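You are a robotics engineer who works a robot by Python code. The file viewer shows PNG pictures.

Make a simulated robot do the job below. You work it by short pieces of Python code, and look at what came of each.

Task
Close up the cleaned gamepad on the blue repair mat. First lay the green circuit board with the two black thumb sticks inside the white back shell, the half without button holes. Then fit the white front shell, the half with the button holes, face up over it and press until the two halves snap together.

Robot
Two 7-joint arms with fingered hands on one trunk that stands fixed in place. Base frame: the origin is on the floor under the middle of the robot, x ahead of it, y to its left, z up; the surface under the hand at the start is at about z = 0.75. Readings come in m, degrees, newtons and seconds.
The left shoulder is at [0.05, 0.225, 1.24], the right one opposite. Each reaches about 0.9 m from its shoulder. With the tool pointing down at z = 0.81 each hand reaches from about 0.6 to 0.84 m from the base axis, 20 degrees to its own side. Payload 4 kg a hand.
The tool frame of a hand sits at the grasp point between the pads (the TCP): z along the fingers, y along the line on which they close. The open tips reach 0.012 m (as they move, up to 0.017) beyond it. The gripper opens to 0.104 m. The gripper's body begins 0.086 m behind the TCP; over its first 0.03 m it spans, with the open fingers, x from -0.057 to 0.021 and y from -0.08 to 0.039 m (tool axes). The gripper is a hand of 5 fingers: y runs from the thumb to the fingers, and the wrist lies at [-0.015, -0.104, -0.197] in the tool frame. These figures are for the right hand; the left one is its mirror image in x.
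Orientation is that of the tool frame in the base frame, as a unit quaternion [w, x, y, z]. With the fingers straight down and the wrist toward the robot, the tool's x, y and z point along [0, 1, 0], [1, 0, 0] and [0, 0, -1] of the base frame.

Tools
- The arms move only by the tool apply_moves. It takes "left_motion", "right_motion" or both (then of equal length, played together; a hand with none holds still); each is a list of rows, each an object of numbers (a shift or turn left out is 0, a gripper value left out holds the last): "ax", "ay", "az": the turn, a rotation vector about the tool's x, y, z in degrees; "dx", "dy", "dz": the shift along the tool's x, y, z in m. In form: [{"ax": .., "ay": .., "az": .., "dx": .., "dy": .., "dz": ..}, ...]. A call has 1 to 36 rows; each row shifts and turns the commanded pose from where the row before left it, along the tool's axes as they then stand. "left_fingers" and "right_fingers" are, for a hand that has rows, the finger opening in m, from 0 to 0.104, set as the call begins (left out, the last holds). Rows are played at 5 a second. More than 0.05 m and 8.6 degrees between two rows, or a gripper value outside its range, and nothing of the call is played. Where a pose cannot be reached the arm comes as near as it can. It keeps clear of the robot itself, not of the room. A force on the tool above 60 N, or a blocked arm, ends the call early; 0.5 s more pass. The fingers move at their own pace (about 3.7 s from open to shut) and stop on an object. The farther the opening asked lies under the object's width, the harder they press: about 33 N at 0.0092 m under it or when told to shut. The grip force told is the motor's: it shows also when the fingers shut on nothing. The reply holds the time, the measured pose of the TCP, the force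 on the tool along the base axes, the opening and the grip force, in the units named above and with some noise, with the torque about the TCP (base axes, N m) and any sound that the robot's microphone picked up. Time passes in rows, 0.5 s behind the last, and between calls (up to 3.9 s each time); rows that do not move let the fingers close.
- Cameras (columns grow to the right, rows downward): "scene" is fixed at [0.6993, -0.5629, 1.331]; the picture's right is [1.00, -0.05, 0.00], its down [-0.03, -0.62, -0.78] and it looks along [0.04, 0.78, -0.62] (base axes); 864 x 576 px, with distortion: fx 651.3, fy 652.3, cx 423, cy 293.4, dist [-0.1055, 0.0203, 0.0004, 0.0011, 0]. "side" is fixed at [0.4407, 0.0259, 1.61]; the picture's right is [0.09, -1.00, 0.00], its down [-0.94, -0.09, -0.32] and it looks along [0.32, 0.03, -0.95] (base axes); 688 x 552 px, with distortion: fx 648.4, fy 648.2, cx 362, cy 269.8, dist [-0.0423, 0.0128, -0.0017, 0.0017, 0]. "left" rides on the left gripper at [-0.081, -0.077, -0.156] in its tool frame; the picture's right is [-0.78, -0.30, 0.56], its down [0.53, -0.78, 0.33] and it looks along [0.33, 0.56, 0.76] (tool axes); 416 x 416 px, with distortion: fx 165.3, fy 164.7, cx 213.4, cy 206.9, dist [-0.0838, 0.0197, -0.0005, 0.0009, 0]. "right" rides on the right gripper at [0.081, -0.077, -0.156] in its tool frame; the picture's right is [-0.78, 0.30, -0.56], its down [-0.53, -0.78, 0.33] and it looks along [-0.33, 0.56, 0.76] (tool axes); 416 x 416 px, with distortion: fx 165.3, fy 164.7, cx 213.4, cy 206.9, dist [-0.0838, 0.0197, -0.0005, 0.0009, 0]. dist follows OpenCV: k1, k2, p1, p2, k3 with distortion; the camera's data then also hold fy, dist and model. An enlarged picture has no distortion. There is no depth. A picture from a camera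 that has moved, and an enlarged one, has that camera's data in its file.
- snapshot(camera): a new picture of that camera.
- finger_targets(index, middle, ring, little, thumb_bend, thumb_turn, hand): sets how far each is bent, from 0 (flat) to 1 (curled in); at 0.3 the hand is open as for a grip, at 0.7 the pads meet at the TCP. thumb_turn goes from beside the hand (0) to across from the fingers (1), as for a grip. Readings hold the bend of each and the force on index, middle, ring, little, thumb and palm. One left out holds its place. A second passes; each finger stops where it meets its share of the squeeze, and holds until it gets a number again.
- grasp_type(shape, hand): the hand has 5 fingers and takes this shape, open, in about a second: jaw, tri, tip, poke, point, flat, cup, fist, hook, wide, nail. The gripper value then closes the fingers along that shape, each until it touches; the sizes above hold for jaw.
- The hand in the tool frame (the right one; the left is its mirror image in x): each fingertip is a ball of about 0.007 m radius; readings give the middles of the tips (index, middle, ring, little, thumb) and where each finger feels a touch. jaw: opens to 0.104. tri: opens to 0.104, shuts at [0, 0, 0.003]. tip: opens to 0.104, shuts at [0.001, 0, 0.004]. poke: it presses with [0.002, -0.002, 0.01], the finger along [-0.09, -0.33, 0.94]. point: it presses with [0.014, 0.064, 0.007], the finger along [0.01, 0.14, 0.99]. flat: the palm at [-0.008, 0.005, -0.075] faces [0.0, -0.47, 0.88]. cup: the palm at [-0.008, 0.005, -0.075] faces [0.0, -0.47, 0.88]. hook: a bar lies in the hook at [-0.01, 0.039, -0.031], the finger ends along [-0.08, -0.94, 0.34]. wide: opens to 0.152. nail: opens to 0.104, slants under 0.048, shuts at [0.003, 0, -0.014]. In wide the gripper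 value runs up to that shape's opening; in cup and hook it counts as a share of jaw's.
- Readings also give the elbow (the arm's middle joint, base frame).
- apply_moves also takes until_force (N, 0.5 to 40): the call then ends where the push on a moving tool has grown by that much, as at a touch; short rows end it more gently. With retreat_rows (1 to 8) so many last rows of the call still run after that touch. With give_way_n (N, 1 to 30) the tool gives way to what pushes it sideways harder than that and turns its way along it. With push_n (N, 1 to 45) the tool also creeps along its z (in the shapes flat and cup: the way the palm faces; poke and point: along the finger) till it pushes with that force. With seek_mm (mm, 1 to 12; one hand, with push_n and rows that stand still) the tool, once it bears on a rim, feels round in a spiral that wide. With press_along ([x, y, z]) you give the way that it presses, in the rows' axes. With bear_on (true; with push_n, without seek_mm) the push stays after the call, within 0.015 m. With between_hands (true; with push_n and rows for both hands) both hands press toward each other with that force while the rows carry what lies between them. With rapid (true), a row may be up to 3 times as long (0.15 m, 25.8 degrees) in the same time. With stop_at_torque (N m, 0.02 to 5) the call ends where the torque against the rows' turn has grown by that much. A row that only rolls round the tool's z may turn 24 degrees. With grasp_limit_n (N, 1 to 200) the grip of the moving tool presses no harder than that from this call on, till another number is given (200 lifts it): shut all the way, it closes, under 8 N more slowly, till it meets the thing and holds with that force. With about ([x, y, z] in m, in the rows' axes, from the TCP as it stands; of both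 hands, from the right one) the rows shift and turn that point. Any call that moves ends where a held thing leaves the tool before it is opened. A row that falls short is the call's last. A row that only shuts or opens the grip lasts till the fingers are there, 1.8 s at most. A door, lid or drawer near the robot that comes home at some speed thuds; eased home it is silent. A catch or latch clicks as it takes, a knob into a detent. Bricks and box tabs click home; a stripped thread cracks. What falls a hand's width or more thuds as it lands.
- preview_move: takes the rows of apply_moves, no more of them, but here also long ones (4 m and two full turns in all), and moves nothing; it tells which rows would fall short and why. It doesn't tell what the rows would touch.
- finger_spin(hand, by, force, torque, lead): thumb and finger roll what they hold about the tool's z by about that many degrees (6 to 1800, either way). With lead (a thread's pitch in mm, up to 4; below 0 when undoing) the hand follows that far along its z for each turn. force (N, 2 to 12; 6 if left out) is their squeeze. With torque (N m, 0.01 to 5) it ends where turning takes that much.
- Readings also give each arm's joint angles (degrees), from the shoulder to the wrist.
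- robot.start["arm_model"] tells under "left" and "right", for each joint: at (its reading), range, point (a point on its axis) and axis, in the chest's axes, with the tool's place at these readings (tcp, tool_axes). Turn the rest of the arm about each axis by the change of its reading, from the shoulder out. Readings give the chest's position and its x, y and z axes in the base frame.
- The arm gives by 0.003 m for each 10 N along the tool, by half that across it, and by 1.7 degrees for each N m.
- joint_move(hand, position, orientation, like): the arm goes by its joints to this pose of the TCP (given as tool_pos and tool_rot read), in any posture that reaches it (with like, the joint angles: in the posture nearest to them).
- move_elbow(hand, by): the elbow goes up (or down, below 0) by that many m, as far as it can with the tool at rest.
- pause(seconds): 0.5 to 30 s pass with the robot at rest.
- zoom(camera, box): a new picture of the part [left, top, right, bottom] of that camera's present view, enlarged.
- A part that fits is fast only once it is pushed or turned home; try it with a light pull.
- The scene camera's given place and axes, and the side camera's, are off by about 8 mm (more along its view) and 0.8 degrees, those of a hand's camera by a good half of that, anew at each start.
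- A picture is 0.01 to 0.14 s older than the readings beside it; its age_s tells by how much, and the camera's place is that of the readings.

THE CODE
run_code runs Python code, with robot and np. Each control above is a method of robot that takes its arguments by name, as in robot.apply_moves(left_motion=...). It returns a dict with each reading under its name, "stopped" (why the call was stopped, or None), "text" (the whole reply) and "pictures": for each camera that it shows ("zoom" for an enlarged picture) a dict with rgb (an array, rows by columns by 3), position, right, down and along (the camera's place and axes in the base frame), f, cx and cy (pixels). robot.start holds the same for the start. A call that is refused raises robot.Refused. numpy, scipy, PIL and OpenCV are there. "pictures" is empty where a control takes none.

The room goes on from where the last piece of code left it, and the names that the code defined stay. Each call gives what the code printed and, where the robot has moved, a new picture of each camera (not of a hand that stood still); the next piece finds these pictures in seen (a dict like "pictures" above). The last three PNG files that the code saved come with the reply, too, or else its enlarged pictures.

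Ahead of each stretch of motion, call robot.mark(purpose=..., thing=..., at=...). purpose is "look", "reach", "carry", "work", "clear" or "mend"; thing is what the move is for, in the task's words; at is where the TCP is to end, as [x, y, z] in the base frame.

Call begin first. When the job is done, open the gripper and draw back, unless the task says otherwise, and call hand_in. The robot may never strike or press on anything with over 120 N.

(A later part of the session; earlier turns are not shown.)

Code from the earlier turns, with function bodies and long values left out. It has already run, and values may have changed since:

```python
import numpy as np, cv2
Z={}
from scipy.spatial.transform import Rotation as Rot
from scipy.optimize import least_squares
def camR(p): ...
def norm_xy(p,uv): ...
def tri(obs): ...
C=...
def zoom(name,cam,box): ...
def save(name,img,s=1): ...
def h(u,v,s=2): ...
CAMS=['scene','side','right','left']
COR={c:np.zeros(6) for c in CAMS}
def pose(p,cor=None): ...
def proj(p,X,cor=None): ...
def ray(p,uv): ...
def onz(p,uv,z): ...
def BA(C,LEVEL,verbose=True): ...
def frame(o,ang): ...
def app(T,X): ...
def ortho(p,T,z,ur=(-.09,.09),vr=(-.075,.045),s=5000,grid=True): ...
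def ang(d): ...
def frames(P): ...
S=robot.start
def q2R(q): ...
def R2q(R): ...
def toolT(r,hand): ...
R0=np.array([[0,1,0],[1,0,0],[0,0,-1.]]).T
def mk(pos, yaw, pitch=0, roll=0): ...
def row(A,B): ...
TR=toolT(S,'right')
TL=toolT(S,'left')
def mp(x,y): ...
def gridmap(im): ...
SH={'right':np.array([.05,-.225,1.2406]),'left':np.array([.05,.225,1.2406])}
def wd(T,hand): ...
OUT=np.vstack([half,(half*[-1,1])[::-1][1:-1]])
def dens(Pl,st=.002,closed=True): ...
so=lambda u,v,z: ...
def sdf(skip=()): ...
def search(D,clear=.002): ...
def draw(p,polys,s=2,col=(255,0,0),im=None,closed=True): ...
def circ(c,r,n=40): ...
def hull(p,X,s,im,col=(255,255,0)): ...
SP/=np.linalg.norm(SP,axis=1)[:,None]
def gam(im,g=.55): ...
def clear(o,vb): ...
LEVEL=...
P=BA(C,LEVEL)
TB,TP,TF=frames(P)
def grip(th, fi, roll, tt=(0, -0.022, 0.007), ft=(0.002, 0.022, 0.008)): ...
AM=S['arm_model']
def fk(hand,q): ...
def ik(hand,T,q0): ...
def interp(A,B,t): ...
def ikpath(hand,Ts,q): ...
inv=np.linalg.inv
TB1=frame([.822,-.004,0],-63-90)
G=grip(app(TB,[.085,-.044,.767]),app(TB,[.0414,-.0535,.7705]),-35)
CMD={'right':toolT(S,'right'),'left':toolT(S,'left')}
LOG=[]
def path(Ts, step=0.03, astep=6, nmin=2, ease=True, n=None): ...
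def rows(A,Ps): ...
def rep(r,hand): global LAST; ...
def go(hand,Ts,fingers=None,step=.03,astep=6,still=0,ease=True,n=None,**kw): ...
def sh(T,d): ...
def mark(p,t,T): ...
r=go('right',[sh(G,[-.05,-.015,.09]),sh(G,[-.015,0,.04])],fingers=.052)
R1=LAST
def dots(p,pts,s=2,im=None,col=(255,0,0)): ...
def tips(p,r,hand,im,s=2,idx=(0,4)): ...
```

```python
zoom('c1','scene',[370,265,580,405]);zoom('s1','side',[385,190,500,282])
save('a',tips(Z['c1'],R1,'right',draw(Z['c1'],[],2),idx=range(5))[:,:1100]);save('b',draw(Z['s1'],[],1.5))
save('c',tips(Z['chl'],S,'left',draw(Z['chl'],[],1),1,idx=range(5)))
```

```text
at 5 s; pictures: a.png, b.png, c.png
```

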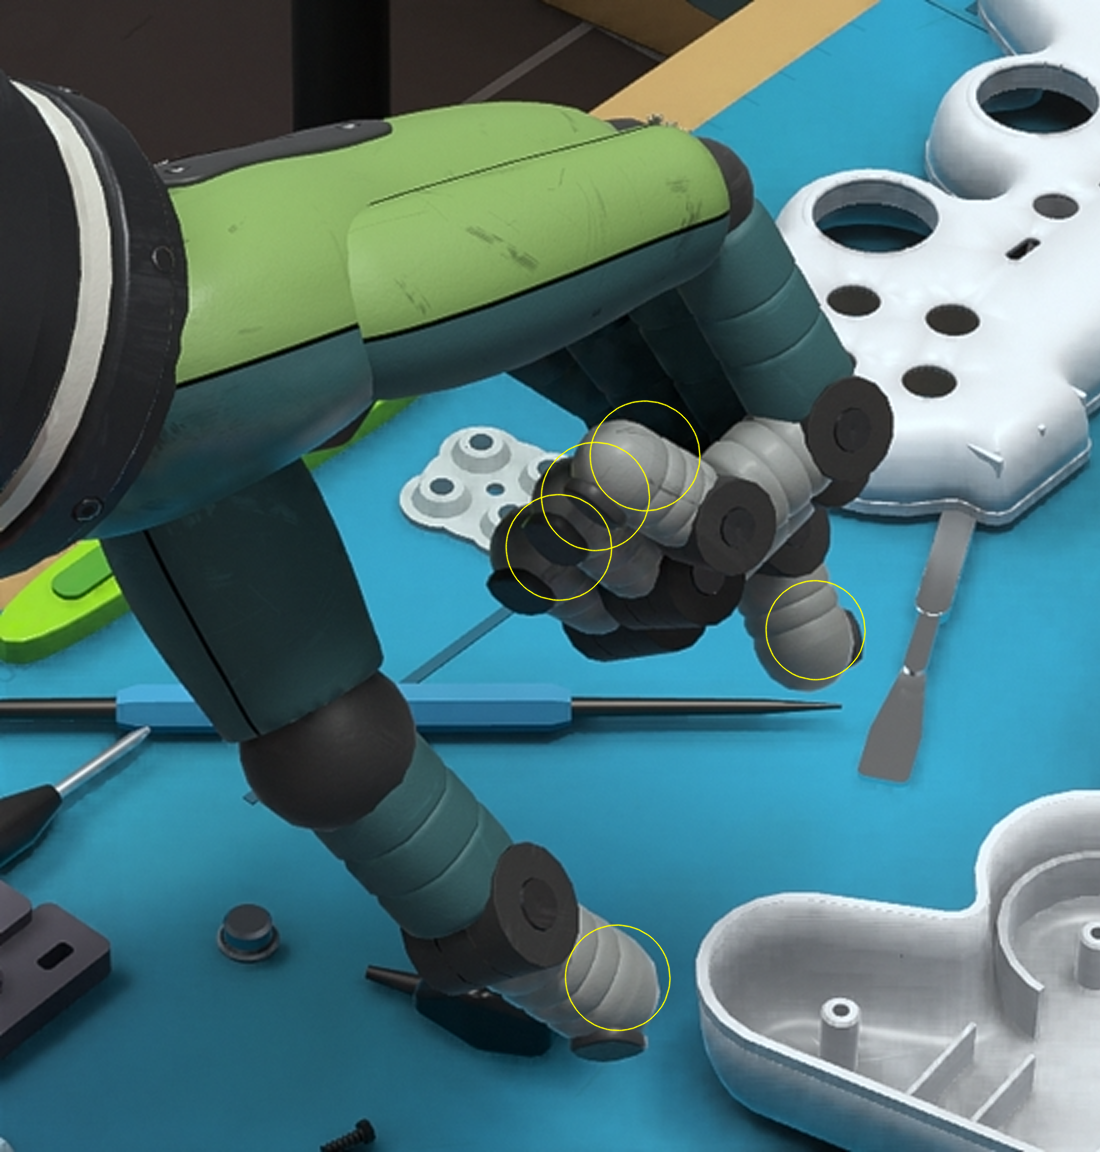

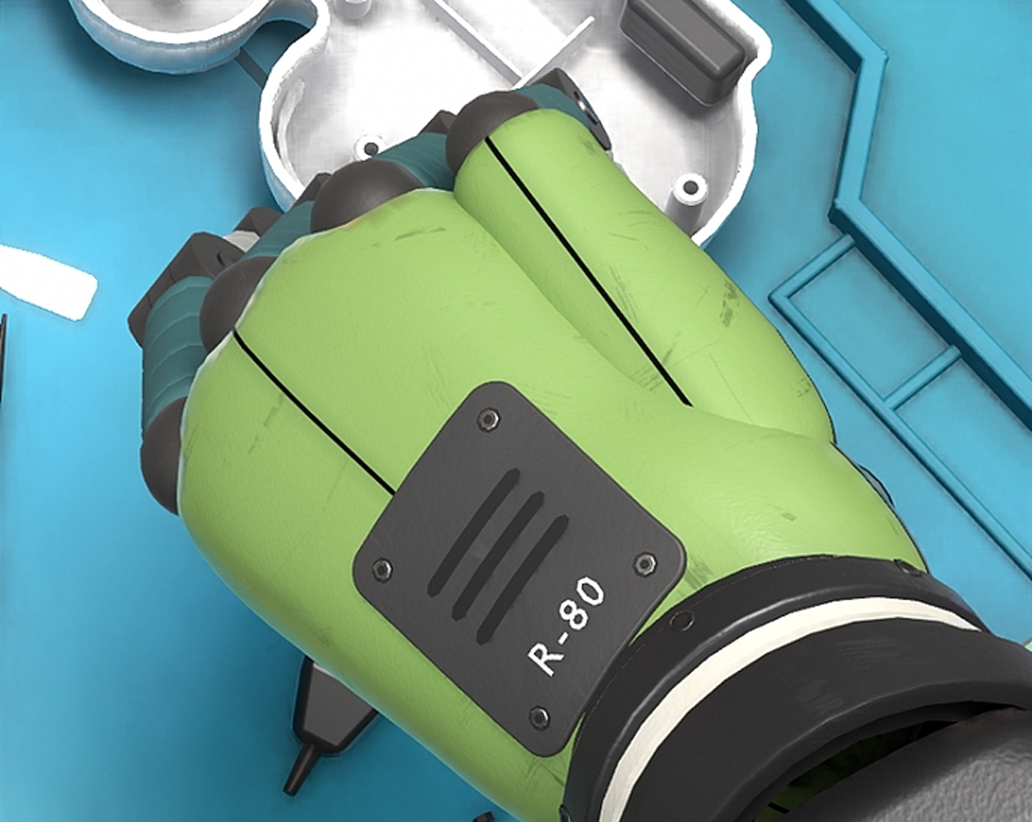

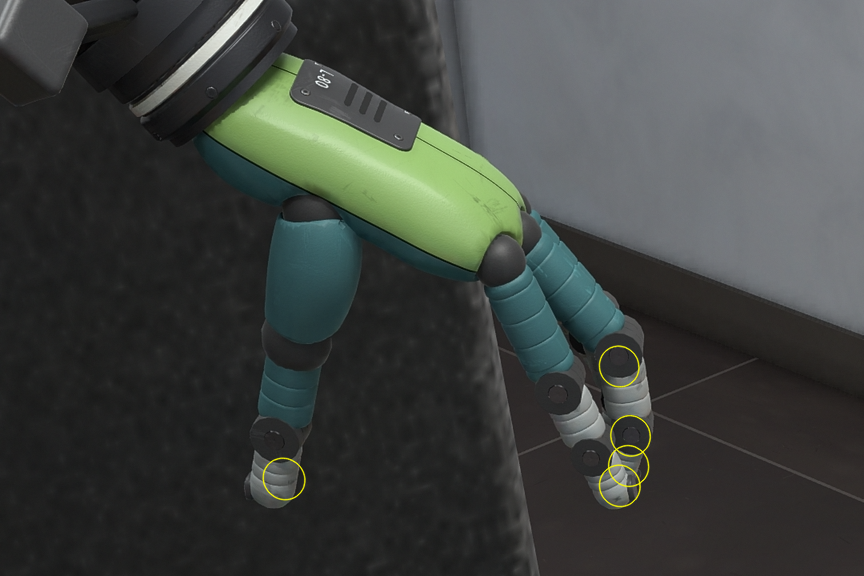

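```python
add={'b_uL':[('r1a',h(517,134)),('r1c',h(742,774))],'b_iL':[('r1a',h(457,207))],'b_c':[('r1a',h(398,298))],'b_iR':[('r1a',h(372,452))],'b_hR':[('r1a',h(256,395))],'b_uR':[('r1a',h(373,587))],
'm_line':[('r1a',h(130,634)),('r1b',h(751,138))],'m_pad':[('r1b',h(241,176))],'p_hR':[('r1b',h(283,537))],'p_slR':[('r1b',h(148,738))],'p_cR':[('r1b',h(467,558))],'p_c':[('r1b',h(540,529))],'p_cL':[('r1b',h(587,551))],'p_hL':[('r1b',h(694,524))],
'p_stR':[('r1b',h(593,366))],'p_stL':[('r1b',h(753,396))],'m_corner':[('r1c',h(616,41))],'m_pad2':[('r1c',h(391,316))],'m_line2':[('r1c',h(185,580))],'m_awl':[('r1c',h(526,661))],'m_btn':[('r1c',h(189,774))],
'f_b1':[('r1c',h(629,393))],'f_b2':[('r1c',h(620,440))],'f_b3':[('r1c',h(602,340))],'f_b4':[('r1c',h(591,387))],'f_home':[('r1c',h(661,334))]}
for k,v in add.items(): C[k]+=v
for k in('rb','rp','rf','r0'):Z[k]['T']=toolT(S,'right')
for k in('lb','lp','lf','l0'):Z[k]['T']=toolT(S,'left')
for k in('r1a','r1b','r1c'):Z[k]['T']=toolT(R1,'right')
MNT={hd:inv(toolT(S,hd))@np.vstack([np.c_[camR(S['pictures'][hd]),S['pictures'][hd]['position']],[0,0,0,1]]) for hd in('left','right')}
print('rot diff',np.degrees(Rot.from_matrix((toolT(R1,'right')@MNT['right'])[:3,:3].T@camR(Z['r1a'])).as_rotvec()))
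USE_T=True
def pose(p,cor=None):
    c=(cor or COR)[p['cam']]
    if USE_T and 'T' in p: M=p['T']@MNT[p['cam']];o,R=M[:3,3],M[:3,:3]
    else:
        if '_R' not in p:p['_R']=camR(p)
        o,R=np.array(p['position']),p['_R']
    return o+R@c[:3], R@Rot.from_rotvec(c[3:]).as_matrix()
T0,T1=toolT(S,'right'),toolT(R1,'right')
HC={'a':[('sh',h(485,292,1.3),T0),('ch',h(461,138,1.3),T0),('s1',h(381,569,1.5),T1)],
'b':[('sh',h(617,303,1.3),T0),('ch',h(440,224,1.3),T0),('s1',h(488,419,1.5),T1),('c1',h(349,127),T1)],
'c':[('sh',h(521,415,1.3),T0),('ch',h(291,77,1.3),T0),('s1',h(539,718,1.5),T1)],
'd':[('ch',h(265,156,1.3),T0),('s1',h(645,564,1.5),T1),('c1',h(166,165),T1)]}
def BA(verbose=True):
    keys=list(C); X0=np.array([tri([(Z[a],uv) for a,uv in C[k]])[0] for k in keys]);hk=list(HC);n=len(keys)
    def res(v):
        cor={c:v[6*i:6*i+6] for i,c in enumerate(CAMS)}; X=v[24:].reshape(-1,3); r=[]
        by={}
        for k,x in zip(keys,X):
            for a,uv in C[k]: by.setdefault(a,[]).append((x,uv))
        for k,x in zip(hk,X[n:]):
            for a,uv,T in HC[k]: by.setdefault(a,[]).append((app(T,x),uv))
        for a,l in by.items(): r+=list(((proj(Z[a],np.array([x for x,_ in l]),cor)-np.array([u for _,u in l]))/.8).ravel())
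        for c in CAMS:
            s=1 if c in('scene','side') else .55
            r+=list(cor[c][:3]/(np.array([.005,.005,.008])*s))+list(cor[c][3:]/(np.radians(.5)*s))
        for g in LEVEL:
            z=np.array([X[keys.index(k),2] for k in g]); r+=list((z-z.mean())/.0002)
        return np.array(r)
    s=least_squares(res,np.r_[np.concatenate([COR[c] for c in CAMS]),X0.ravel(),np.tile([-.01,-.02,-.12],len(hk))],x_scale=.001,loss='soft_l1')
    print('cost',s.cost)
    for i,c in enumerate(CAMS): COR[c]=s.x[6*i:6*i+6]; print(c,COR[c][:3]*1000,np.degrees(COR[c][3:]))
    X=s.x[24:].reshape(-1,3);P=dict(zip(keys,X))
    sd=np.sqrt(np.diag(np.linalg.inv(s.jac.T@s.jac)))[24:].reshape(-1,3)
    for k,d in zip(keys,sd):
        if verbose or k in('b_hR','b_uL','p_hR','m_line','f_b1'): print(k,P[k],np.round(d*1000,1),[round(float(np.linalg.norm(proj(Z[a],P[k])-uv)),1) for a,uv in C[k]])
    for k,x in zip(hk,X[n:]): print(k,x,[round(float(np.linalg.norm(proj(Z[a],app(T,x))-uv)),1) for a,uv,T in HC[k]])
    return P
for USE_T in(False,True): P=BA(False)
save('a',tips(Z['c1'],R1,'right',draw(Z['c1'],[],2),idx=range(5))[300:,300:1100]);save('b',tips(Z['r1a'],R1,'right',dots(Z['r1a'],P.values())))
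save('c',tips(Z['chl'],S,'left',draw(Z['chl'],[],1),1,idx=range(5)))
```

```text
rot diff [-0.1874  0.0049 -0.0108]
cost 65.95651023677037
scene [ 4.0549 -5.3067 -4.3946] [-0.6183 -0.1688  0.0744]
side [-7.964  -3.9064 -8.7016] [-0.1836  0.186   0.1675]
right [-0.8112 -1.5144  4.6761] [-0.2225 -0.5424 -0.0719]
left [-1.9399 -3.4542 -1.6554] [-0.0429  0.4609  0.009 ]
b_uL [0.9055 0.022  0.7733] [1.4 1.3 2.5] [1.0, 0.4, 0.3, 0.2, 0.8, 0.8]
b_hR [ 0.7873 -0.0416  0.7675] [1.3 1.2 2.5] [0.7, 0.3, 0.6, 0.6, 0.4]
p_hR [ 0.6615 -0.1018  0.7695] [1.3 1.1 2.5] [0.7, 0.6, 0.6, 0.4]
f_b1 [0.8224 0.1076 0.7714] [1.4 1.3 2.5] [0.3, 0.0, 0.5, 0.3, 0.7]
m_line [ 0.7723 -0.0775  0.755 ] [1.4 1.1 2.5] [0.5, 0.5, 0.6, 0.3, 0.4, 0.3]
a [-0.0016 -0.0012 -0.1189] [1.0, 0.9, 0.7]
b [-0.0261 -0.0013 -0.1185] [3.1, 0.5, 0.9, 2.8]
c [-0.0014 -0.0285 -0.1335] [0.3, 0.8, 0.5]
d [-0.0259 -0.0279 -0.1348] [0.6, 0.9, 2.0]
cost 49.368000519025166
scene [-0.0221 -5.2729  0.0245] [-0.4986  0.0945 -0.0828]
side [-1.9638 -1.9306 -7.5525] [-0.0181 -0.2201  0.1956]
right [-1.7668 -3.3436  3.0547] [-0.2737 -0.4082 -0.0643]
left [-2.5394 -4.4718 -2.712 ] [-0.046   0.3858  0.0377]
b_uL [0.9044 0.0227 0.7761] [1.4 1.3 2.6] [1.5, 0.7, 0.4, 0.1, 0.6, 0.7]
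b_hR [ 0.7867 -0.0407  0.7701] [1.4 1.2 2.6] [0.6, 0.2, 0.3, 0.6, 0.2]
p_hR [ 0.6616 -0.1007  0.7719] [1.3 1.1 2.6] [0.4, 0.2, 0.8, 0.3]
f_b1 [0.8219 0.1079 0.774 ] [1.4 1.3 2.6] [0.3, 0.1, 0.6, 0.4, 0.7]
m_line [ 0.7719 -0.0764  0.7575] [1.4 1.2 2.6] [0.3, 0.2, 0.4, 0.3, 0.7, 0.2]
a [-0.0021 -0.0016 -0.1198] [0.6, 0.3, 0.3]
b [-0.0266 -0.0017 -0.1199] [0.1, 0.3, 0.2, 0.5]
c [-0.0019 -0.0288 -0.1342] [0.5, 0.5, 0.0]
d [-0.0267 -0.0281 -0.1362] [1.7, 0.1, 4.0]
at 5 s; pictures: a.png, b.png, c.png
```

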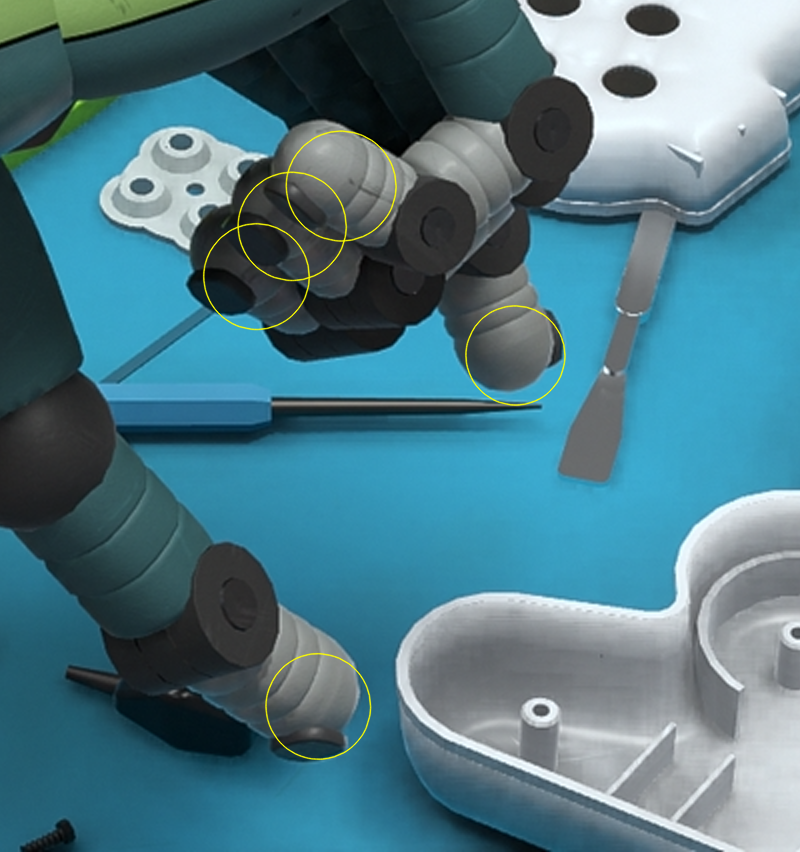

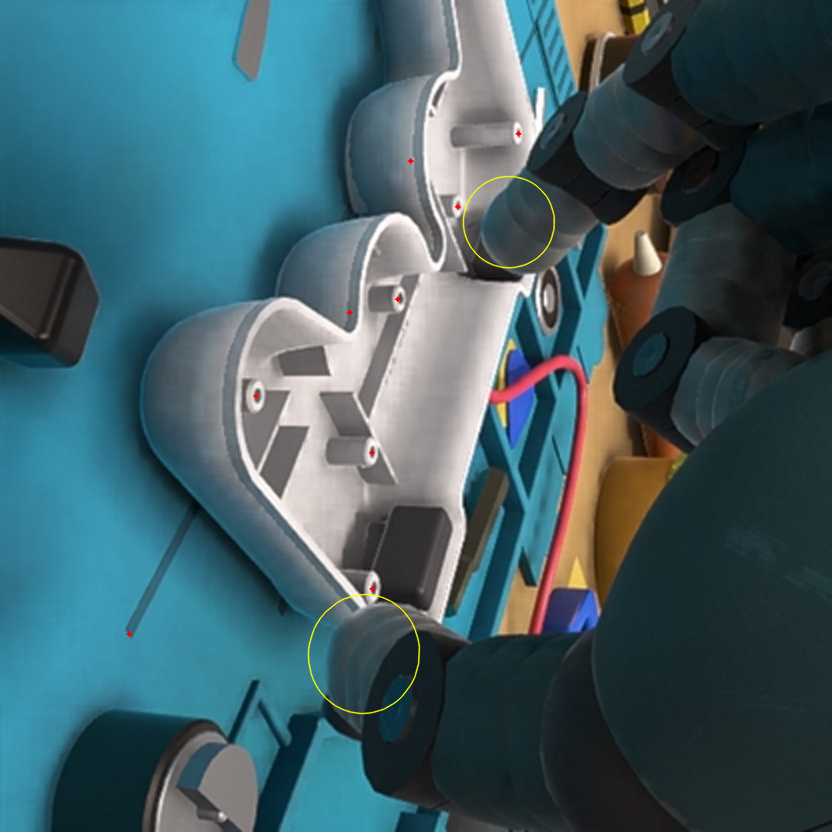

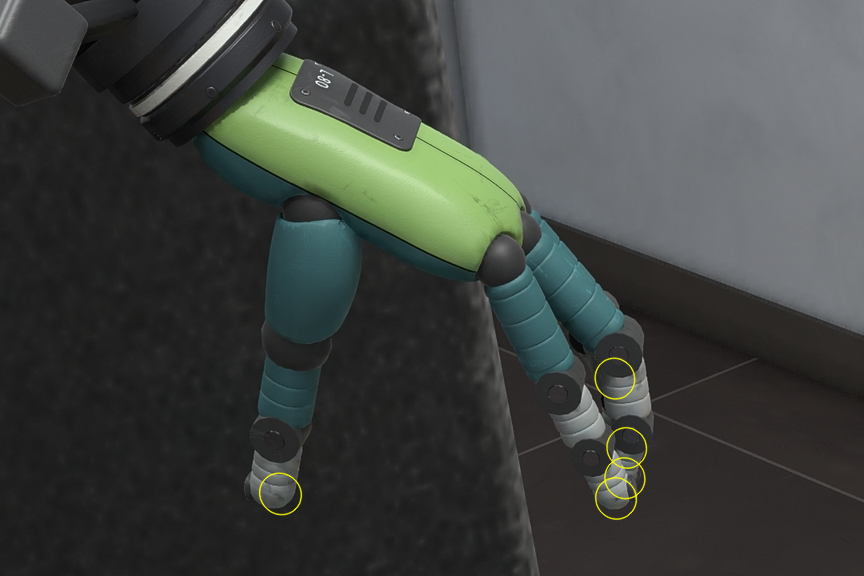

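```python
KN=[('c1',h(802,642),app(T1,R1['right_fingertips'][0])),('c1',h(608,988),app(T1,R1['right_fingertips'][4])),
('r1a',h(524,230),app(T1,R1['right_fingertips'][0])),('r1a',h(383,660),app(T1,R1['right_fingertips'][4])),
('chl',(273,486),app(TL,S['left_fingertips'][4])),('chl',(611,490),app(TL,S['left_fingertips'][0])),('ch',h(264,595,1.3),app(T0,S['right_fingertips'][4]))]
HC['d']=HC['d'][:2]
def BA(verbose=True):
    keys=list(C); X0=np.array([tri([(Z[a],uv) for a,uv in C[k]])[0] for k in keys]);hk=list(HC);n=len(keys)
    def res(v):
        cor={c:v[6*i:6*i+6] for i,c in enumerate(CAMS)}; X=v[24:].reshape(-1,3); r=[]
        by={}
        for k,x in zip(keys,X):
            for a,uv in C[k]: by.setdefault(a,[]).append((x,uv))
        for k,x in zip(hk,X[n:]):
            for a,uv,T in HC[k]: by.setdefault(a,[]).append((app(T,x),uv))
        for a,l in by.items(): r+=list(((proj(Z[a],np.array([x for x,_ in l]),cor)-np.array([u for _,u in l]))/.8).ravel())
        for a,uv,x in KN: r+=list((proj(Z[a],x,cor)-uv)/Z[a]['f']*np.linalg.norm(x-Z[a]['position'])/.0008)
        for c in CAMS:
            s=1 if c in('scene','side') else .55
            r+=list(cor[c][:3]/(np.array([.005,.005,.008])*s))+list(cor[c][3:]/(np.radians(.5)*s))
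        for g in LEVEL:
            z=np.array([X[keys.index(k),2] for k in g]); r+=list((z-z.mean())/.0002)
        return np.array(r)
    s=least_squares(res,np.r_[np.concatenate([COR[c] for c in CAMS]),X0.ravel(),np.tile([-.01,-.02,-.12],len(hk))],x_scale=.001,loss='soft_l1')
    print('cost',s.cost)
    for i,c in enumerate(CAMS): COR[c]=s.x[6*i:6*i+6]; print(c,COR[c][:3]*1000,np.degrees(COR[c][3:]))
    X=s.x[24:].reshape(-1,3);P=dict(zip(keys,X))
    sd=np.sqrt(np.diag(np.linalg.inv(s.jac.T@s.jac)))[24:].reshape(-1,3)
    for k,d in zip(keys,sd):
        if verbose or k in('b_hR','b_uL','p_hR','m_line','f_b1'): print(k,P[k],np.round(d*1000,1),[round(float(np.linalg.norm(proj(Z[a],P[k])-uv)),1) for a,uv in C[k]])
    return P
P=BA(False)
TB,TP,TF=frames(P);ZM=P['m_line'][2]
for T,pre in((TB,'b_'),(TP,'p_'),(TF,'f_')):
    T[2,3]=ZM;print(pre,T[:3,3],ang(T[:3,0]))
    for k in P:
        if k.startswith(pre): print('  ',k,np.round(app(inv(T),P[k])*1000,1))
def mkobs():
    o={'trig':[so(457,498,ZM+.008),so(520,526,ZM+.008),so(512,570,ZM+.006),so(450,638,ZM+.004),so(405,677,ZM+.004),so(409,610,ZM+.004),so(420,540,ZM+.008)],
    'awl':[so(133,215,ZM+.004),so(112,445,ZM+.004),so(119,455,ZM+.004),so(76,820,ZM+.004),so(28,820,ZM+.004),so(76,455,ZM+.004)],
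    'spud':[so(223,181,ZM+.001),so(205,222,ZM+.001),so(0,125,ZM+.001),so(0,98,ZM+.001)]}
    return {k:dens(np.array(v),.001) for k,v in o.items()}
OBD=mkobs()
for k in('co','so','r1a'):
    save(k,draw(Z[k],[np.c_[OBD['trig'],np.full(len(OBD['trig']),ZM+z)] for z in(0,.008)]+[app(TB,np.c_[OUT,np.full(len(OUT),.0222)])],1.5))
```

```text
cost 47.264774883665055
scene [ 0.9743 -3.5073  3.3137] [-0.4995  0.1218 -0.0822]
side [-3.1446 -2.2941 -3.4012] [-0.009  -0.2038  0.2316]
right [-4.3251 -3.9902  5.7984] [-0.2853 -0.3682 -0.0336]
left [-1.7427 -4.0994  0.9556] [-0.0305  0.353   0.0574]
b_uL [0.9058 0.0237 0.773 ] [0.6 0.5 0.5] [1.4, 0.7, 0.5, 0.1, 0.5, 0.6]
b_hR [ 0.7881 -0.0396  0.767 ] [0.4 0.4 0.5] [0.6, 0.2, 0.3, 0.6, 0.2]
p_hR [ 0.663  -0.0995  0.7687] [0.4 0.3 0.5] [0.5, 0.3, 0.9, 0.3]
f_b1 [0.8233 0.1089 0.7709] [0.4 0.5 0.5] [0.3, 0.1, 0.5, 0.4, 0.7]
m_line [ 0.7733 -0.0753  0.7544] [0.5 0.3 0.5] [0.3, 0.2, 0.4, 0.3, 0.7, 0.2]
b_ [ 0.8621 -0.024   0.7544] -130.63685836093728
   b_hL [-59.9 -46.3  12.6]
   b_uL [-64.6   2.   18.6]
   b_iL [-36.    0.1  10.1]
   b_sL [-22.5 -26.1  10.2]
   b_c [-0.3 -5.9  7. ]
   b_sR [ 22.7 -26.1  10.2]
   b_iR [36.1 -0.1 10.2]
   b_uR [64.6  2.  18.6]
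   b_hR [ 60.  -46.1  12.6]
p_ [ 0.7012 -0.1195  0.7544] 152.34856577488836
   p_hL [-43.1  -0.   14.1]
   p_hR [43.1  0.  14.3]
   p_slL [-47.1  15.7  14.3]
   p_slR [47.  15.6 14.2]
   p_c [-0.   0.  14.2]
   p_cL [-13.    3.   14.3]
   p_cR [13.   3.  14.2]
   p_stL [-22.5 -22.2  31.9]
   p_stR [ 22.7 -22.1  31.8]
f_ [0.8461 0.1369 0.7544] -135.6115929910356
   f_b1 [35.9  4.  16.5]
   f_b2 [51.  11.1 16.8]
   f_b3 [ 42.9 -11.1  16.4]
   f_b4 [58.  -4.  16.6]
   f_home [-0.1 -2.  16.2]
   f_dp [-46.9   0.   15.6]
   f_sL [-22.4 -23.1  15.6]
   f_sR [ 22.7 -23.   16. ]
at 5 s; pictures: co.png, so.png, r1a.png
```

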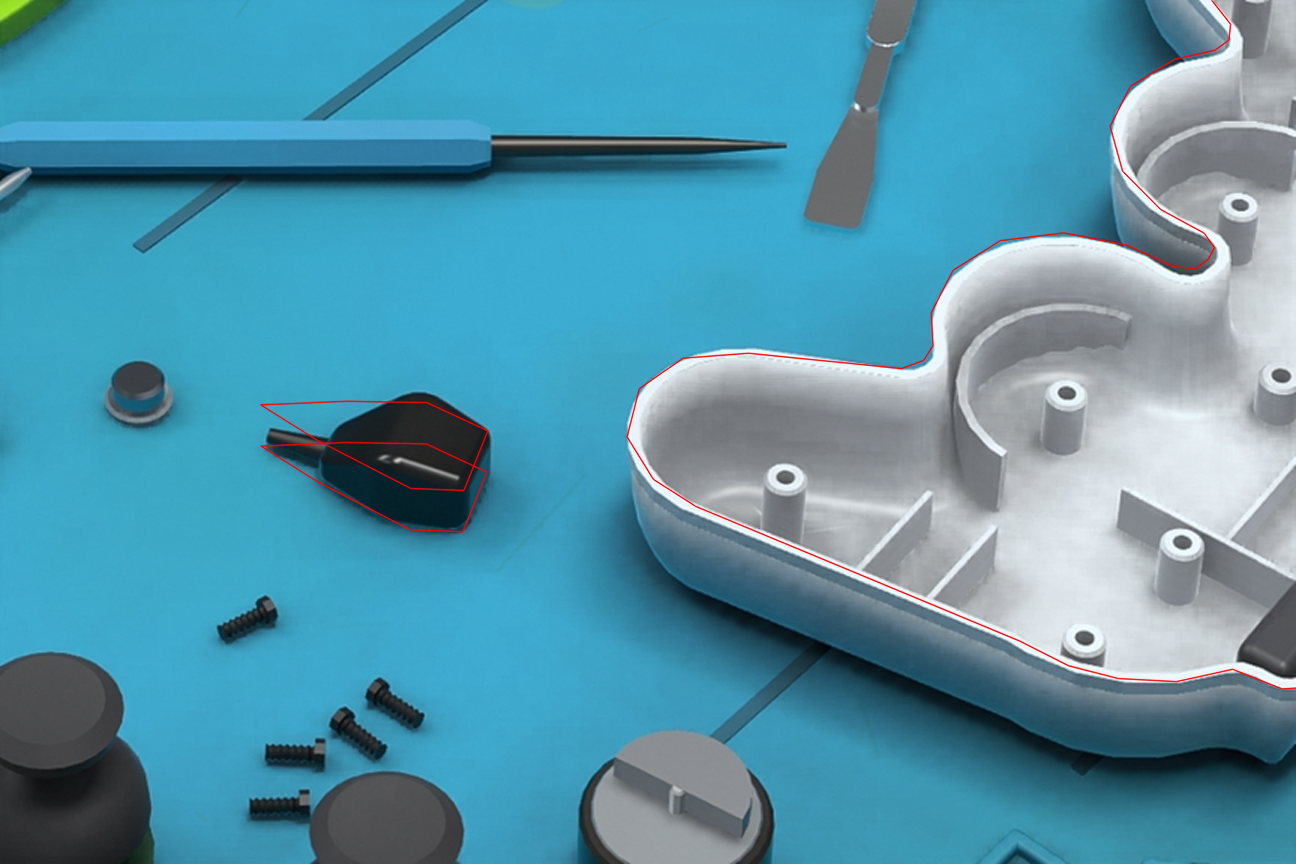

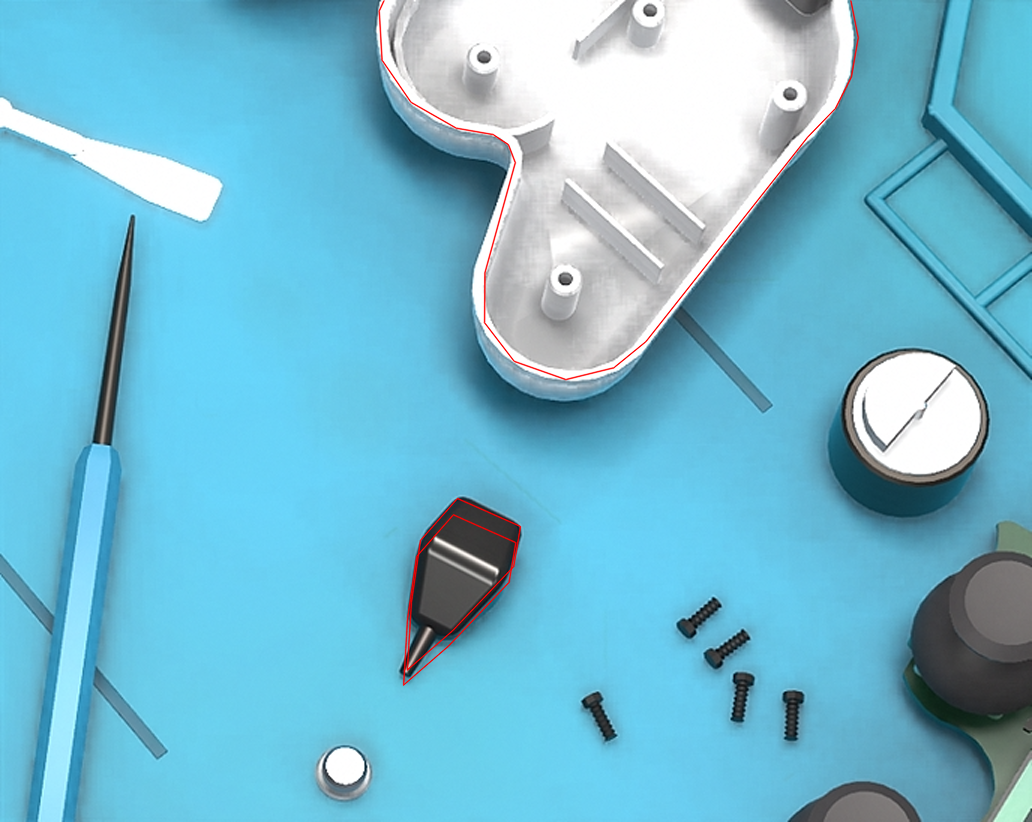

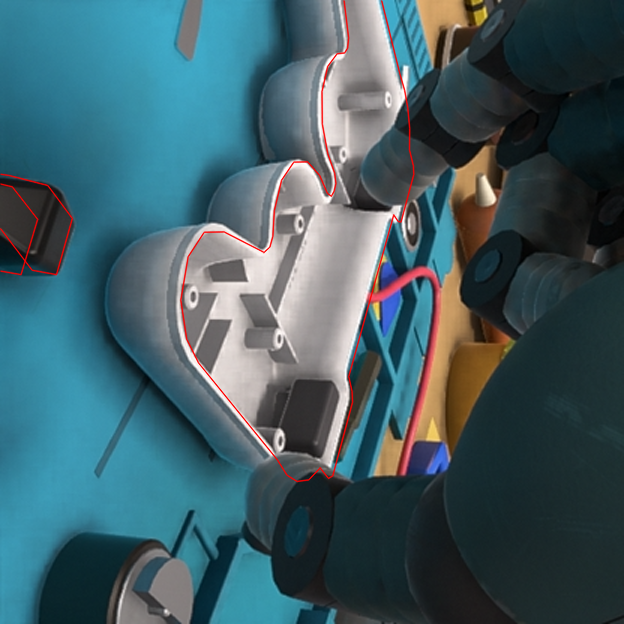

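```python
def best_place(vb,ct=.0012,ca=-.0005,cs=-.0055):
    best=None;R=Rot.from_euler('z',vb-90,degrees=True).as_matrix()[:2,:2]
    for x in np.arange(.814,.835,.0005):
        for y in np.arange(-.045,.012,.0005):
            o=np.array([x,y]);d=np.linalg.norm(np.r_[o+R@[.0226,-.0262],.791]-SH['right'])
            if best and d>=best[0]: continue
            c=clear(o,vb)
            if c['trig']>=ct and c['awl']>=ca and c['spud']>=cs: best=(d,o,c)
    return best
P_in_B=frame([0,-.0039,.0102],0);F_in_B=frame([0,-.0031,.021],0)
for vb in(-80,-72,-66,-60):
    d,o,c=best_place(vb);T=frame([*o,ZM],vb-90)
    s=''
    for zt in(.018,.013,.010):
        g=grip(app(T@P_in_B,[.0422,-.025,zt]),app(T@P_in_B,[.0103,-.0205,.0255]),0,(0,-.017,.0035),(-.0025,.017,.004));s+=' %.4f'%wd(g,'right')
    for roll in(-20,-30):
        g=grip(app(T@F_in_B,[.085,-.034,.009]),app(T@F_in_B,[.039,-.045,.009]),roll,(0,-.023,.0035),(0,.023,.0035));s+=' L %.4f/%.4f'%(wd(g,'left'),wd(TF@inv(T@F_in_B)@g,'left'))
    print(vb,round(d,4),o,{k:round(float(v)*1000,1) for k,v in c.items()},s)
save('ob',np.vstack([ortho(Z['sb'],TB,.0208),ortho(Z['cb'],TB,.0208)]))
```

```text
-80 0.9018 [ 0.8255 -0.022 ] {'trig': 1.2, 'awl': -0.4, 'spud': -0.2}  0.6904 0.6818 0.6796 L 0.6645/0.6828 L 0.6542/0.6646
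-72 0.9005 [ 0.825  -0.0125] {'trig': 1.2, 'awl': 0.3, 'spud': -4.1}  0.6878 0.6786 0.6761 L 0.6632/0.6828 L 0.6494/0.6646
-66 0.8995 [ 0.825  -0.0075] {'trig': 1.2, 'awl': 3.4, 'spud': -5.0}  0.6880 0.6786 0.6760 L 0.6660/0.6828 L 0.6500/0.6646
-60 0.899 [ 0.8255 -0.0035] {'trig': 1.2, 'awl': 5.2, 'spud': -5.5}  0.6904 0.6812 0.6787 L 0.6720/0.6828 L 0.6541/0.6646
at 5 s; pictures: ob.png
```

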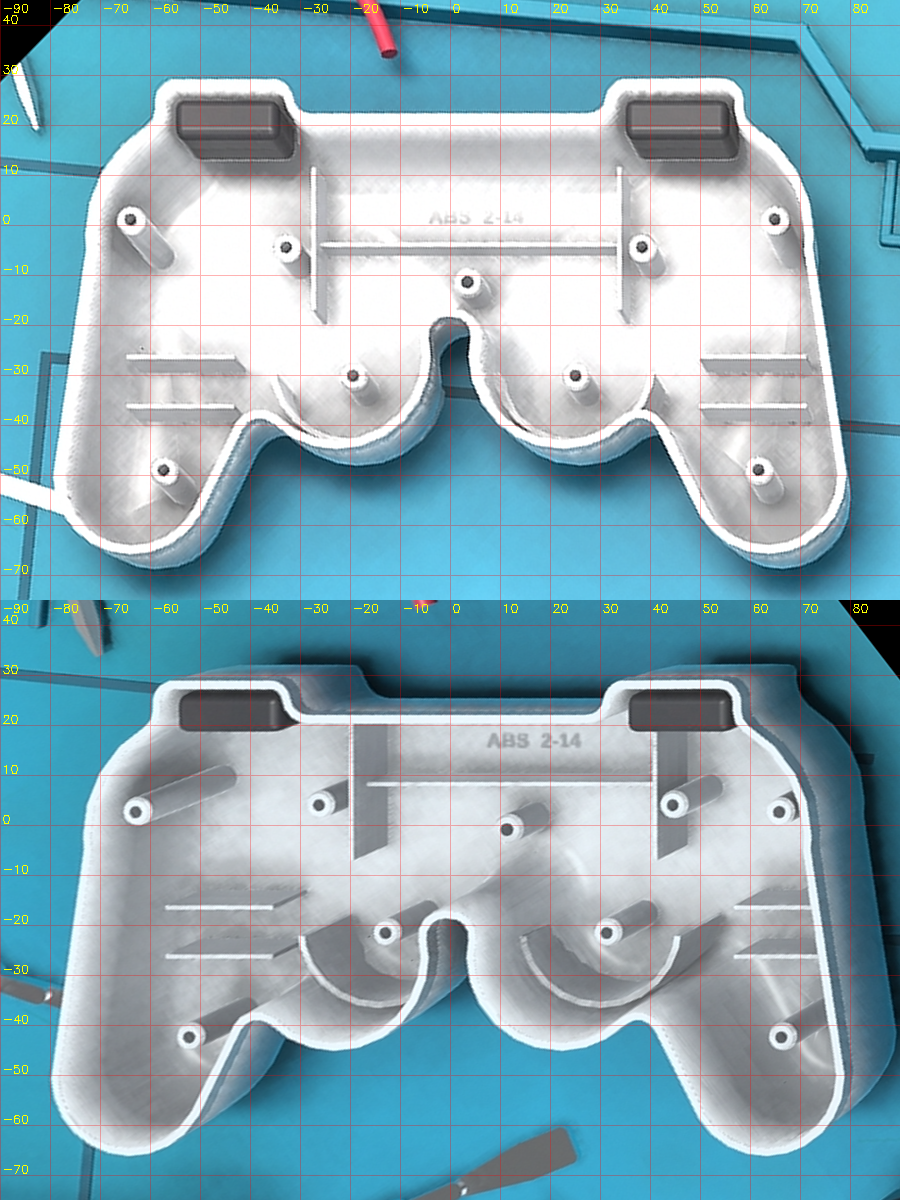

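```python
G=grip(app(TB,[.085,-.043,.015]),app(TB,[.0408,-.0525,.0175]),-37,(0,-.022,.0036),(0.0004,.022,.0036))
print(wd(G,'right'),G[:3,3])
mark('reach','white back shell',G)
r=go('right',[sh(G,[-.002,0,.018]),G],step=.012)
print(app(inv(TB)@toolT(r,'right'),r['right_fingertips'])[[0,4]])
if not r['stopped'] and np.linalg.norm(r['right_force'])<3:
    r=go('right',[],fingers=.018,still=3,grasp_limit_n=20)
    print(app(inv(TB)@toolT(r,'right'),r['right_fingertips'])[[0,4]])
def rim(T,z=.0212): return app(T,np.c_[OUT,np.full(len(OUT),z)])
p=zoom('t','scene',[415,305,595,425]);save('a',draw(p,[rim(TB)],1.3))
p=zoom('t','right',[165,180,275,290]);p['T']=toolT(r,'right');save('b',draw(p,[rim(TB)],2))
```

```text
0.6740801281201736 [ 0.7831 -0.0399  0.7736]
stop: None | pos [ 0.7828 -0.041   0.7731] err mm [-0.3 -1.1 -0.5] deg [ 0.03 -0.02  0.  ] wd 0.6738
   force [-0.2, 0.2, 0.3]
   ft_torque [0.0, 0.02, 0.0]
   gripper_width 0.0514
   gripper_force 0.0
   bend [0.5, 0.93, 0.95, 0.96, 0.5, 1.0]
   finger forces [0.0, 0.0, 0.0, 0.1, 0.0, 0.0]
   fingertips [[0.0004, 0.0328, 0.0035], [-0.0083, -0.0039, -0.0463], [-0.0243, -0.0075, -0.0561], [-0.0366, -0.0075, -0.061], [0.0002, -0.034, 0.0037]]
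   joint angles [56.8, -1.8, -61.2, 23.0, 52.8, -17.0, -51.4]
  * right joints allow a turn about the tool's z of [0.0, 0.0]
   tips [[0.8003, -0.013, 0.7721], [0.7611, -0.0364, 0.8148], [0.7649, -0.0438, 0.832], [0.7706, -0.0477, 0.8433], [0.7683, -0.0715, 0.7679]]
[[ 0.0319 -0.0541  0.0177]
 [ 0.0972 -0.0403  0.0136]]
stop: None | pos [ 0.7826 -0.0408  0.7726] err mm [-0.5 -0.9 -1. ] deg [ 0.03 -0.02  0.  ] wd 0.6739
   force [0.7, -0.4, -0.6]
   ft_torque [-0.02, 0.02, 0.01]
   gripper_width 0.0253
   gripper_force 20.0
   bend [0.61, 0.98, 1.0, 1.0, 0.59, 1.0]
   finger forces [16.8, 0.1, 0.1, 0.1, 17.7, 0.0]
   fingertips [[0.0006, 0.0183, 0.0027], [-0.0088, -0.0032, -0.0556], [-0.0256, -0.0069, -0.0628], [-0.0355, -0.0083, -0.068], [0.001, -0.0198, 0.0036]]
   joint angles [56.7, -1.8, -61.2, 23.0, 52.7, -17.0, -51.3]
  * left_mean force [-0.24, -0.1, -0.14]
  * right_mean force [-0.14, 0.11, 0.14]
  * right_touch [[-0.001, 0.0156, 0.0039], None, None, None, [0.0001, -0.0152, 0.0026]]
  * right joints allow a turn about the tool's z of [0.0, 0.0]
   tips [[0.7925, -0.0252, 0.7712], [0.7565, -0.0335, 0.822], [0.7622, -0.042, 0.8376], [0.7654, -0.046, 0.8476], [0.7743, -0.0586, 0.7679]]
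[[ 0.0463 -0.0521  0.0168]
 [ 0.0834 -0.0441  0.0135]]
at 8 s; pictures: scene, right, side, a.png, b.png
```

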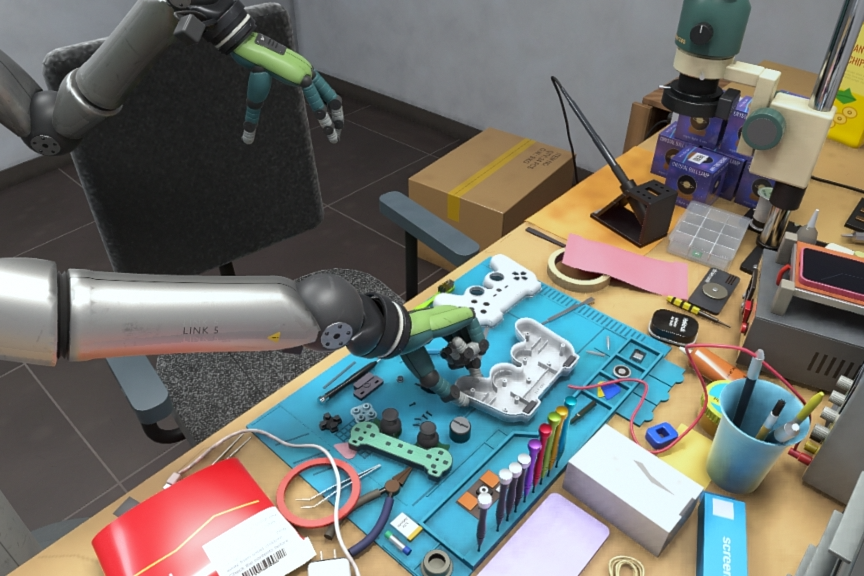

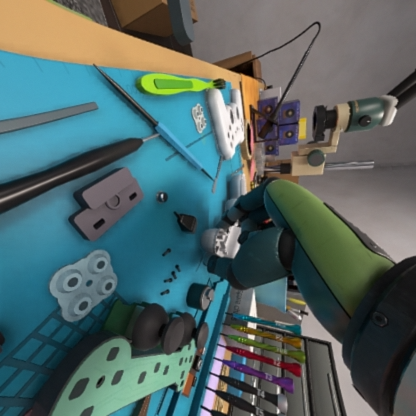

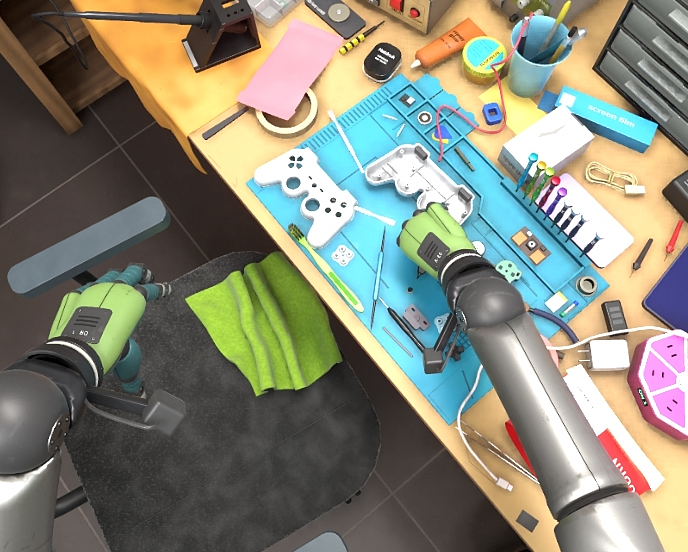

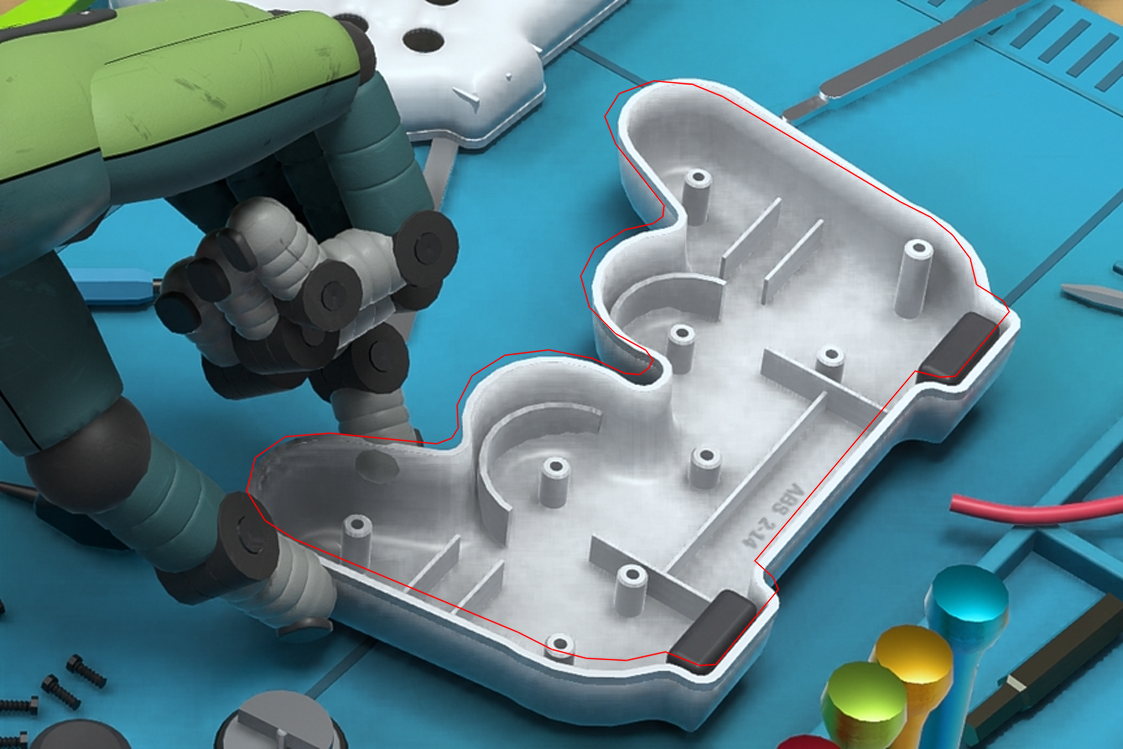

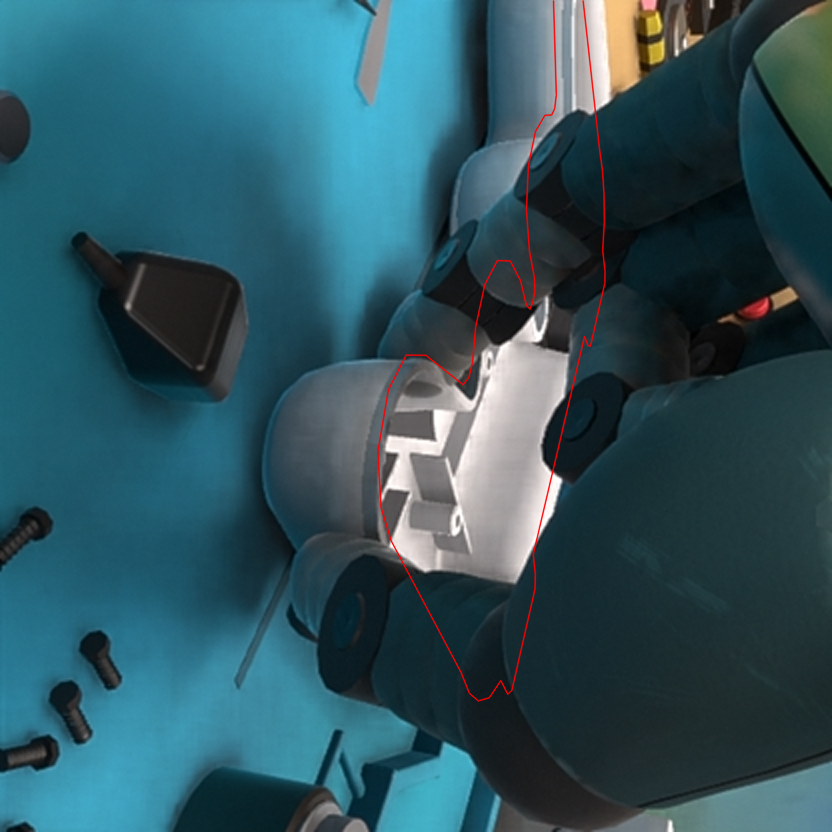

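```python
MB=np.array([app(inv(TB),P[k]) for k in P if k.startswith('b_')])
FULL={c:dict(S['pictures'][c],cam=c) for c in CAMS}
def look(cam,X,margin=1.15,r=None):
    f=dict(FULL[cam])
    if cam in('left','right'): f['T']=toolT(r or LAST,cam)
    uv=proj(f,X);H,W=f['rgb'].shape[:2];c=(uv.max(0)+uv.min(0))/2;w=max((np.ptp(uv,axis=0)*margin/[W,H]).max(),1/6.)
    x0=np.clip(c[0]-w*W/2,0,W-w*W);y0=np.clip(c[1]-w*H/2,0,H-w*H)
    p=zoom('t',cam,[x0,y0,x0+w*W,y0+w*H])
    if 'T' in f:p['T']=f['T']
    return p
def blobs(p,X,rad,win,thr=8):
    g=cv2.cvtColor(np.ascontiguousarray(p['rgb']),cv2.COLOR_RGB2GRAY).astype(np.float32);k=p['f']/np.linalg.norm(X.mean(0)-pose(p)[0])
    s=rad*k*.65;D=cv2.GaussianBlur(g,(0,0),s*1.7)-cv2.GaussianBlur(g,(0,0),s*.85);w=int(win*k);out=[]
    for i,uv in enumerate(np.atleast_2d(proj(p,X))):
        u,v=np.round(uv).astype(int)
        if u-w<1 or v-w<1 or u+w>=g.shape[1]-1 or v+w>=g.shape[0]-1: continue
        d=D[v-w:v+w+1,u-w:u+w+1];a,b=np.unravel_index(d.argmax(),d.shape);y,x=v-w+a,u-w+b
        if d.max()<thr or min(a,b)==0 or max(a,b)==2*w: continue
        dx=(D[y,x-1]-D[y,x+1])/2/(D[y,x-1]-2*D[y,x]+D[y,x+1]);dy=(D[y-1,x]-D[y+1,x])/2/(D[y-1,x]-2*D[y,x]+D[y+1,x])
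        out.append((i,np.array([x+dx,y+dy])))
    return out
def pert(T,v):
    A=np.eye(4);A[:3,:3]=Rot.from_rotvec(v[3:]).as_matrix();A[:3,3]=v[:3];return T@A
def fitpose(T,obs,sig=(.01,.01,.01,.3,.3,.3)):
    f=lambda v:np.r_[np.concatenate([proj(p,app(pert(T,v),x))-uv for p,x,uv in obs]),v/np.array(sig)]
    s=least_squares(f,np.zeros(6),loss='soft_l1',x_scale=[.001]*3+[.02]*3)
    s=least_squares(f,s.x,loss='cauchy',x_scale=[.001]*3+[.02]*3)
    return pert(T,s.x),np.round(np.linalg.norm(s.fun[:-6].reshape(-1,2),axis=1),1)
def track(T,M,ps,rad,wins=(.005,.002),thr=8,**k):
    for w in wins:
        obs=[(p,M[i],uv) for p in ps for i,uv in blobs(p,app(T,M),rad,w,thr)];T,e=fitpose(T,obs,**k)
    print('fit',T[:3,3],'ypr',np.round(Rot.from_matrix(T[:3,:3]).as_euler('ZYX',degrees=True),2),e);return T
ps=[look(c,rim(TB)) for c in('scene','side')]
TBn=track(TB,MB,ps,.001)
HB=inv(CMD['right'])@TBn
TB1=frame([.824,-.007,ZM],-67-90)
Tmid=frame([.836,-.010,ZM+.014],-62-90)
mark('carry','white back shell',TB1@inv(HB))
r=go('right',[sh(CMD['right'],[0,0,.014]),Tmid@inv(HB)],step=.01,astep=4)
ps=[look(c,rim(Tmid),1.3) for c in('scene','side')]
TBn=track(Tmid,MB,ps,.001)
save('a',draw(ps[0],[rim(TBn)],1.2));save('b',draw(ps[1],[rim(TBn)],1.3))
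```

```text
fit [ 0.8625 -0.0286  0.7568] ypr [-132.12    1.69   -0.77] [1.1 0.1 0.7 0.3 1.5 0.5 0.5 0.6 0.3 0.4 1.2 0.9 0.5 0.9 0.5 0.3]
stop: None | pos [0.7582 0.0073 0.7852] err mm [ 0.3  0.4 -1.1] deg [ 0.12 -0.06 -0.15] wd 0.6722
   force [0.4, -0.6, -0.2]
   ft_torque [0.01, 0.02, 0.02]
   gripper_width 0.0253
   gripper_force 19.8
   bend [0.61, 1.0, 1.0, 1.0, 0.59, 1.0]
   finger forces [16.6, 0.0, 0.0, 0.0, 17.6, 0.0]
   fingertips [[0.0006, 0.0183, 0.0027], [-0.009, -0.0028, -0.0584], [-0.025, -0.0045, -0.0662], [-0.0371, -0.005, -0.0713], [-0.0001, -0.0202, 0.0018]]
   joint angles [57.4, -9.4, -69.0, 25.8, 4.8, -34.5, 13.1]
  * right_touch [[-0.0009, 0.0152, 0.0042], None, None, None, [-0.0018, -0.0151, 0.003]]
  * right joints allow a turn about the tool's z of [20.0, -10.0]
   tips [[0.7728, 0.0185, 0.7833], [0.7363, 0.0257, 0.837], [0.7399, 0.0182, 0.8528], [0.7436, 0.0127, 0.8642], [0.7438, -0.0068, 0.7832]]
fit [ 0.8364 -0.0083  0.7663] ypr [-151.24   -1.03   -1.32] [1.  0.1 0.6 0.2 1.7 0.5 0.7 0.3 0.3 0.4 0.9 0.6 0.2 0.6 0.2 0.2]
at 10 s; pictures: scene, right, side, a.png, b.png
```

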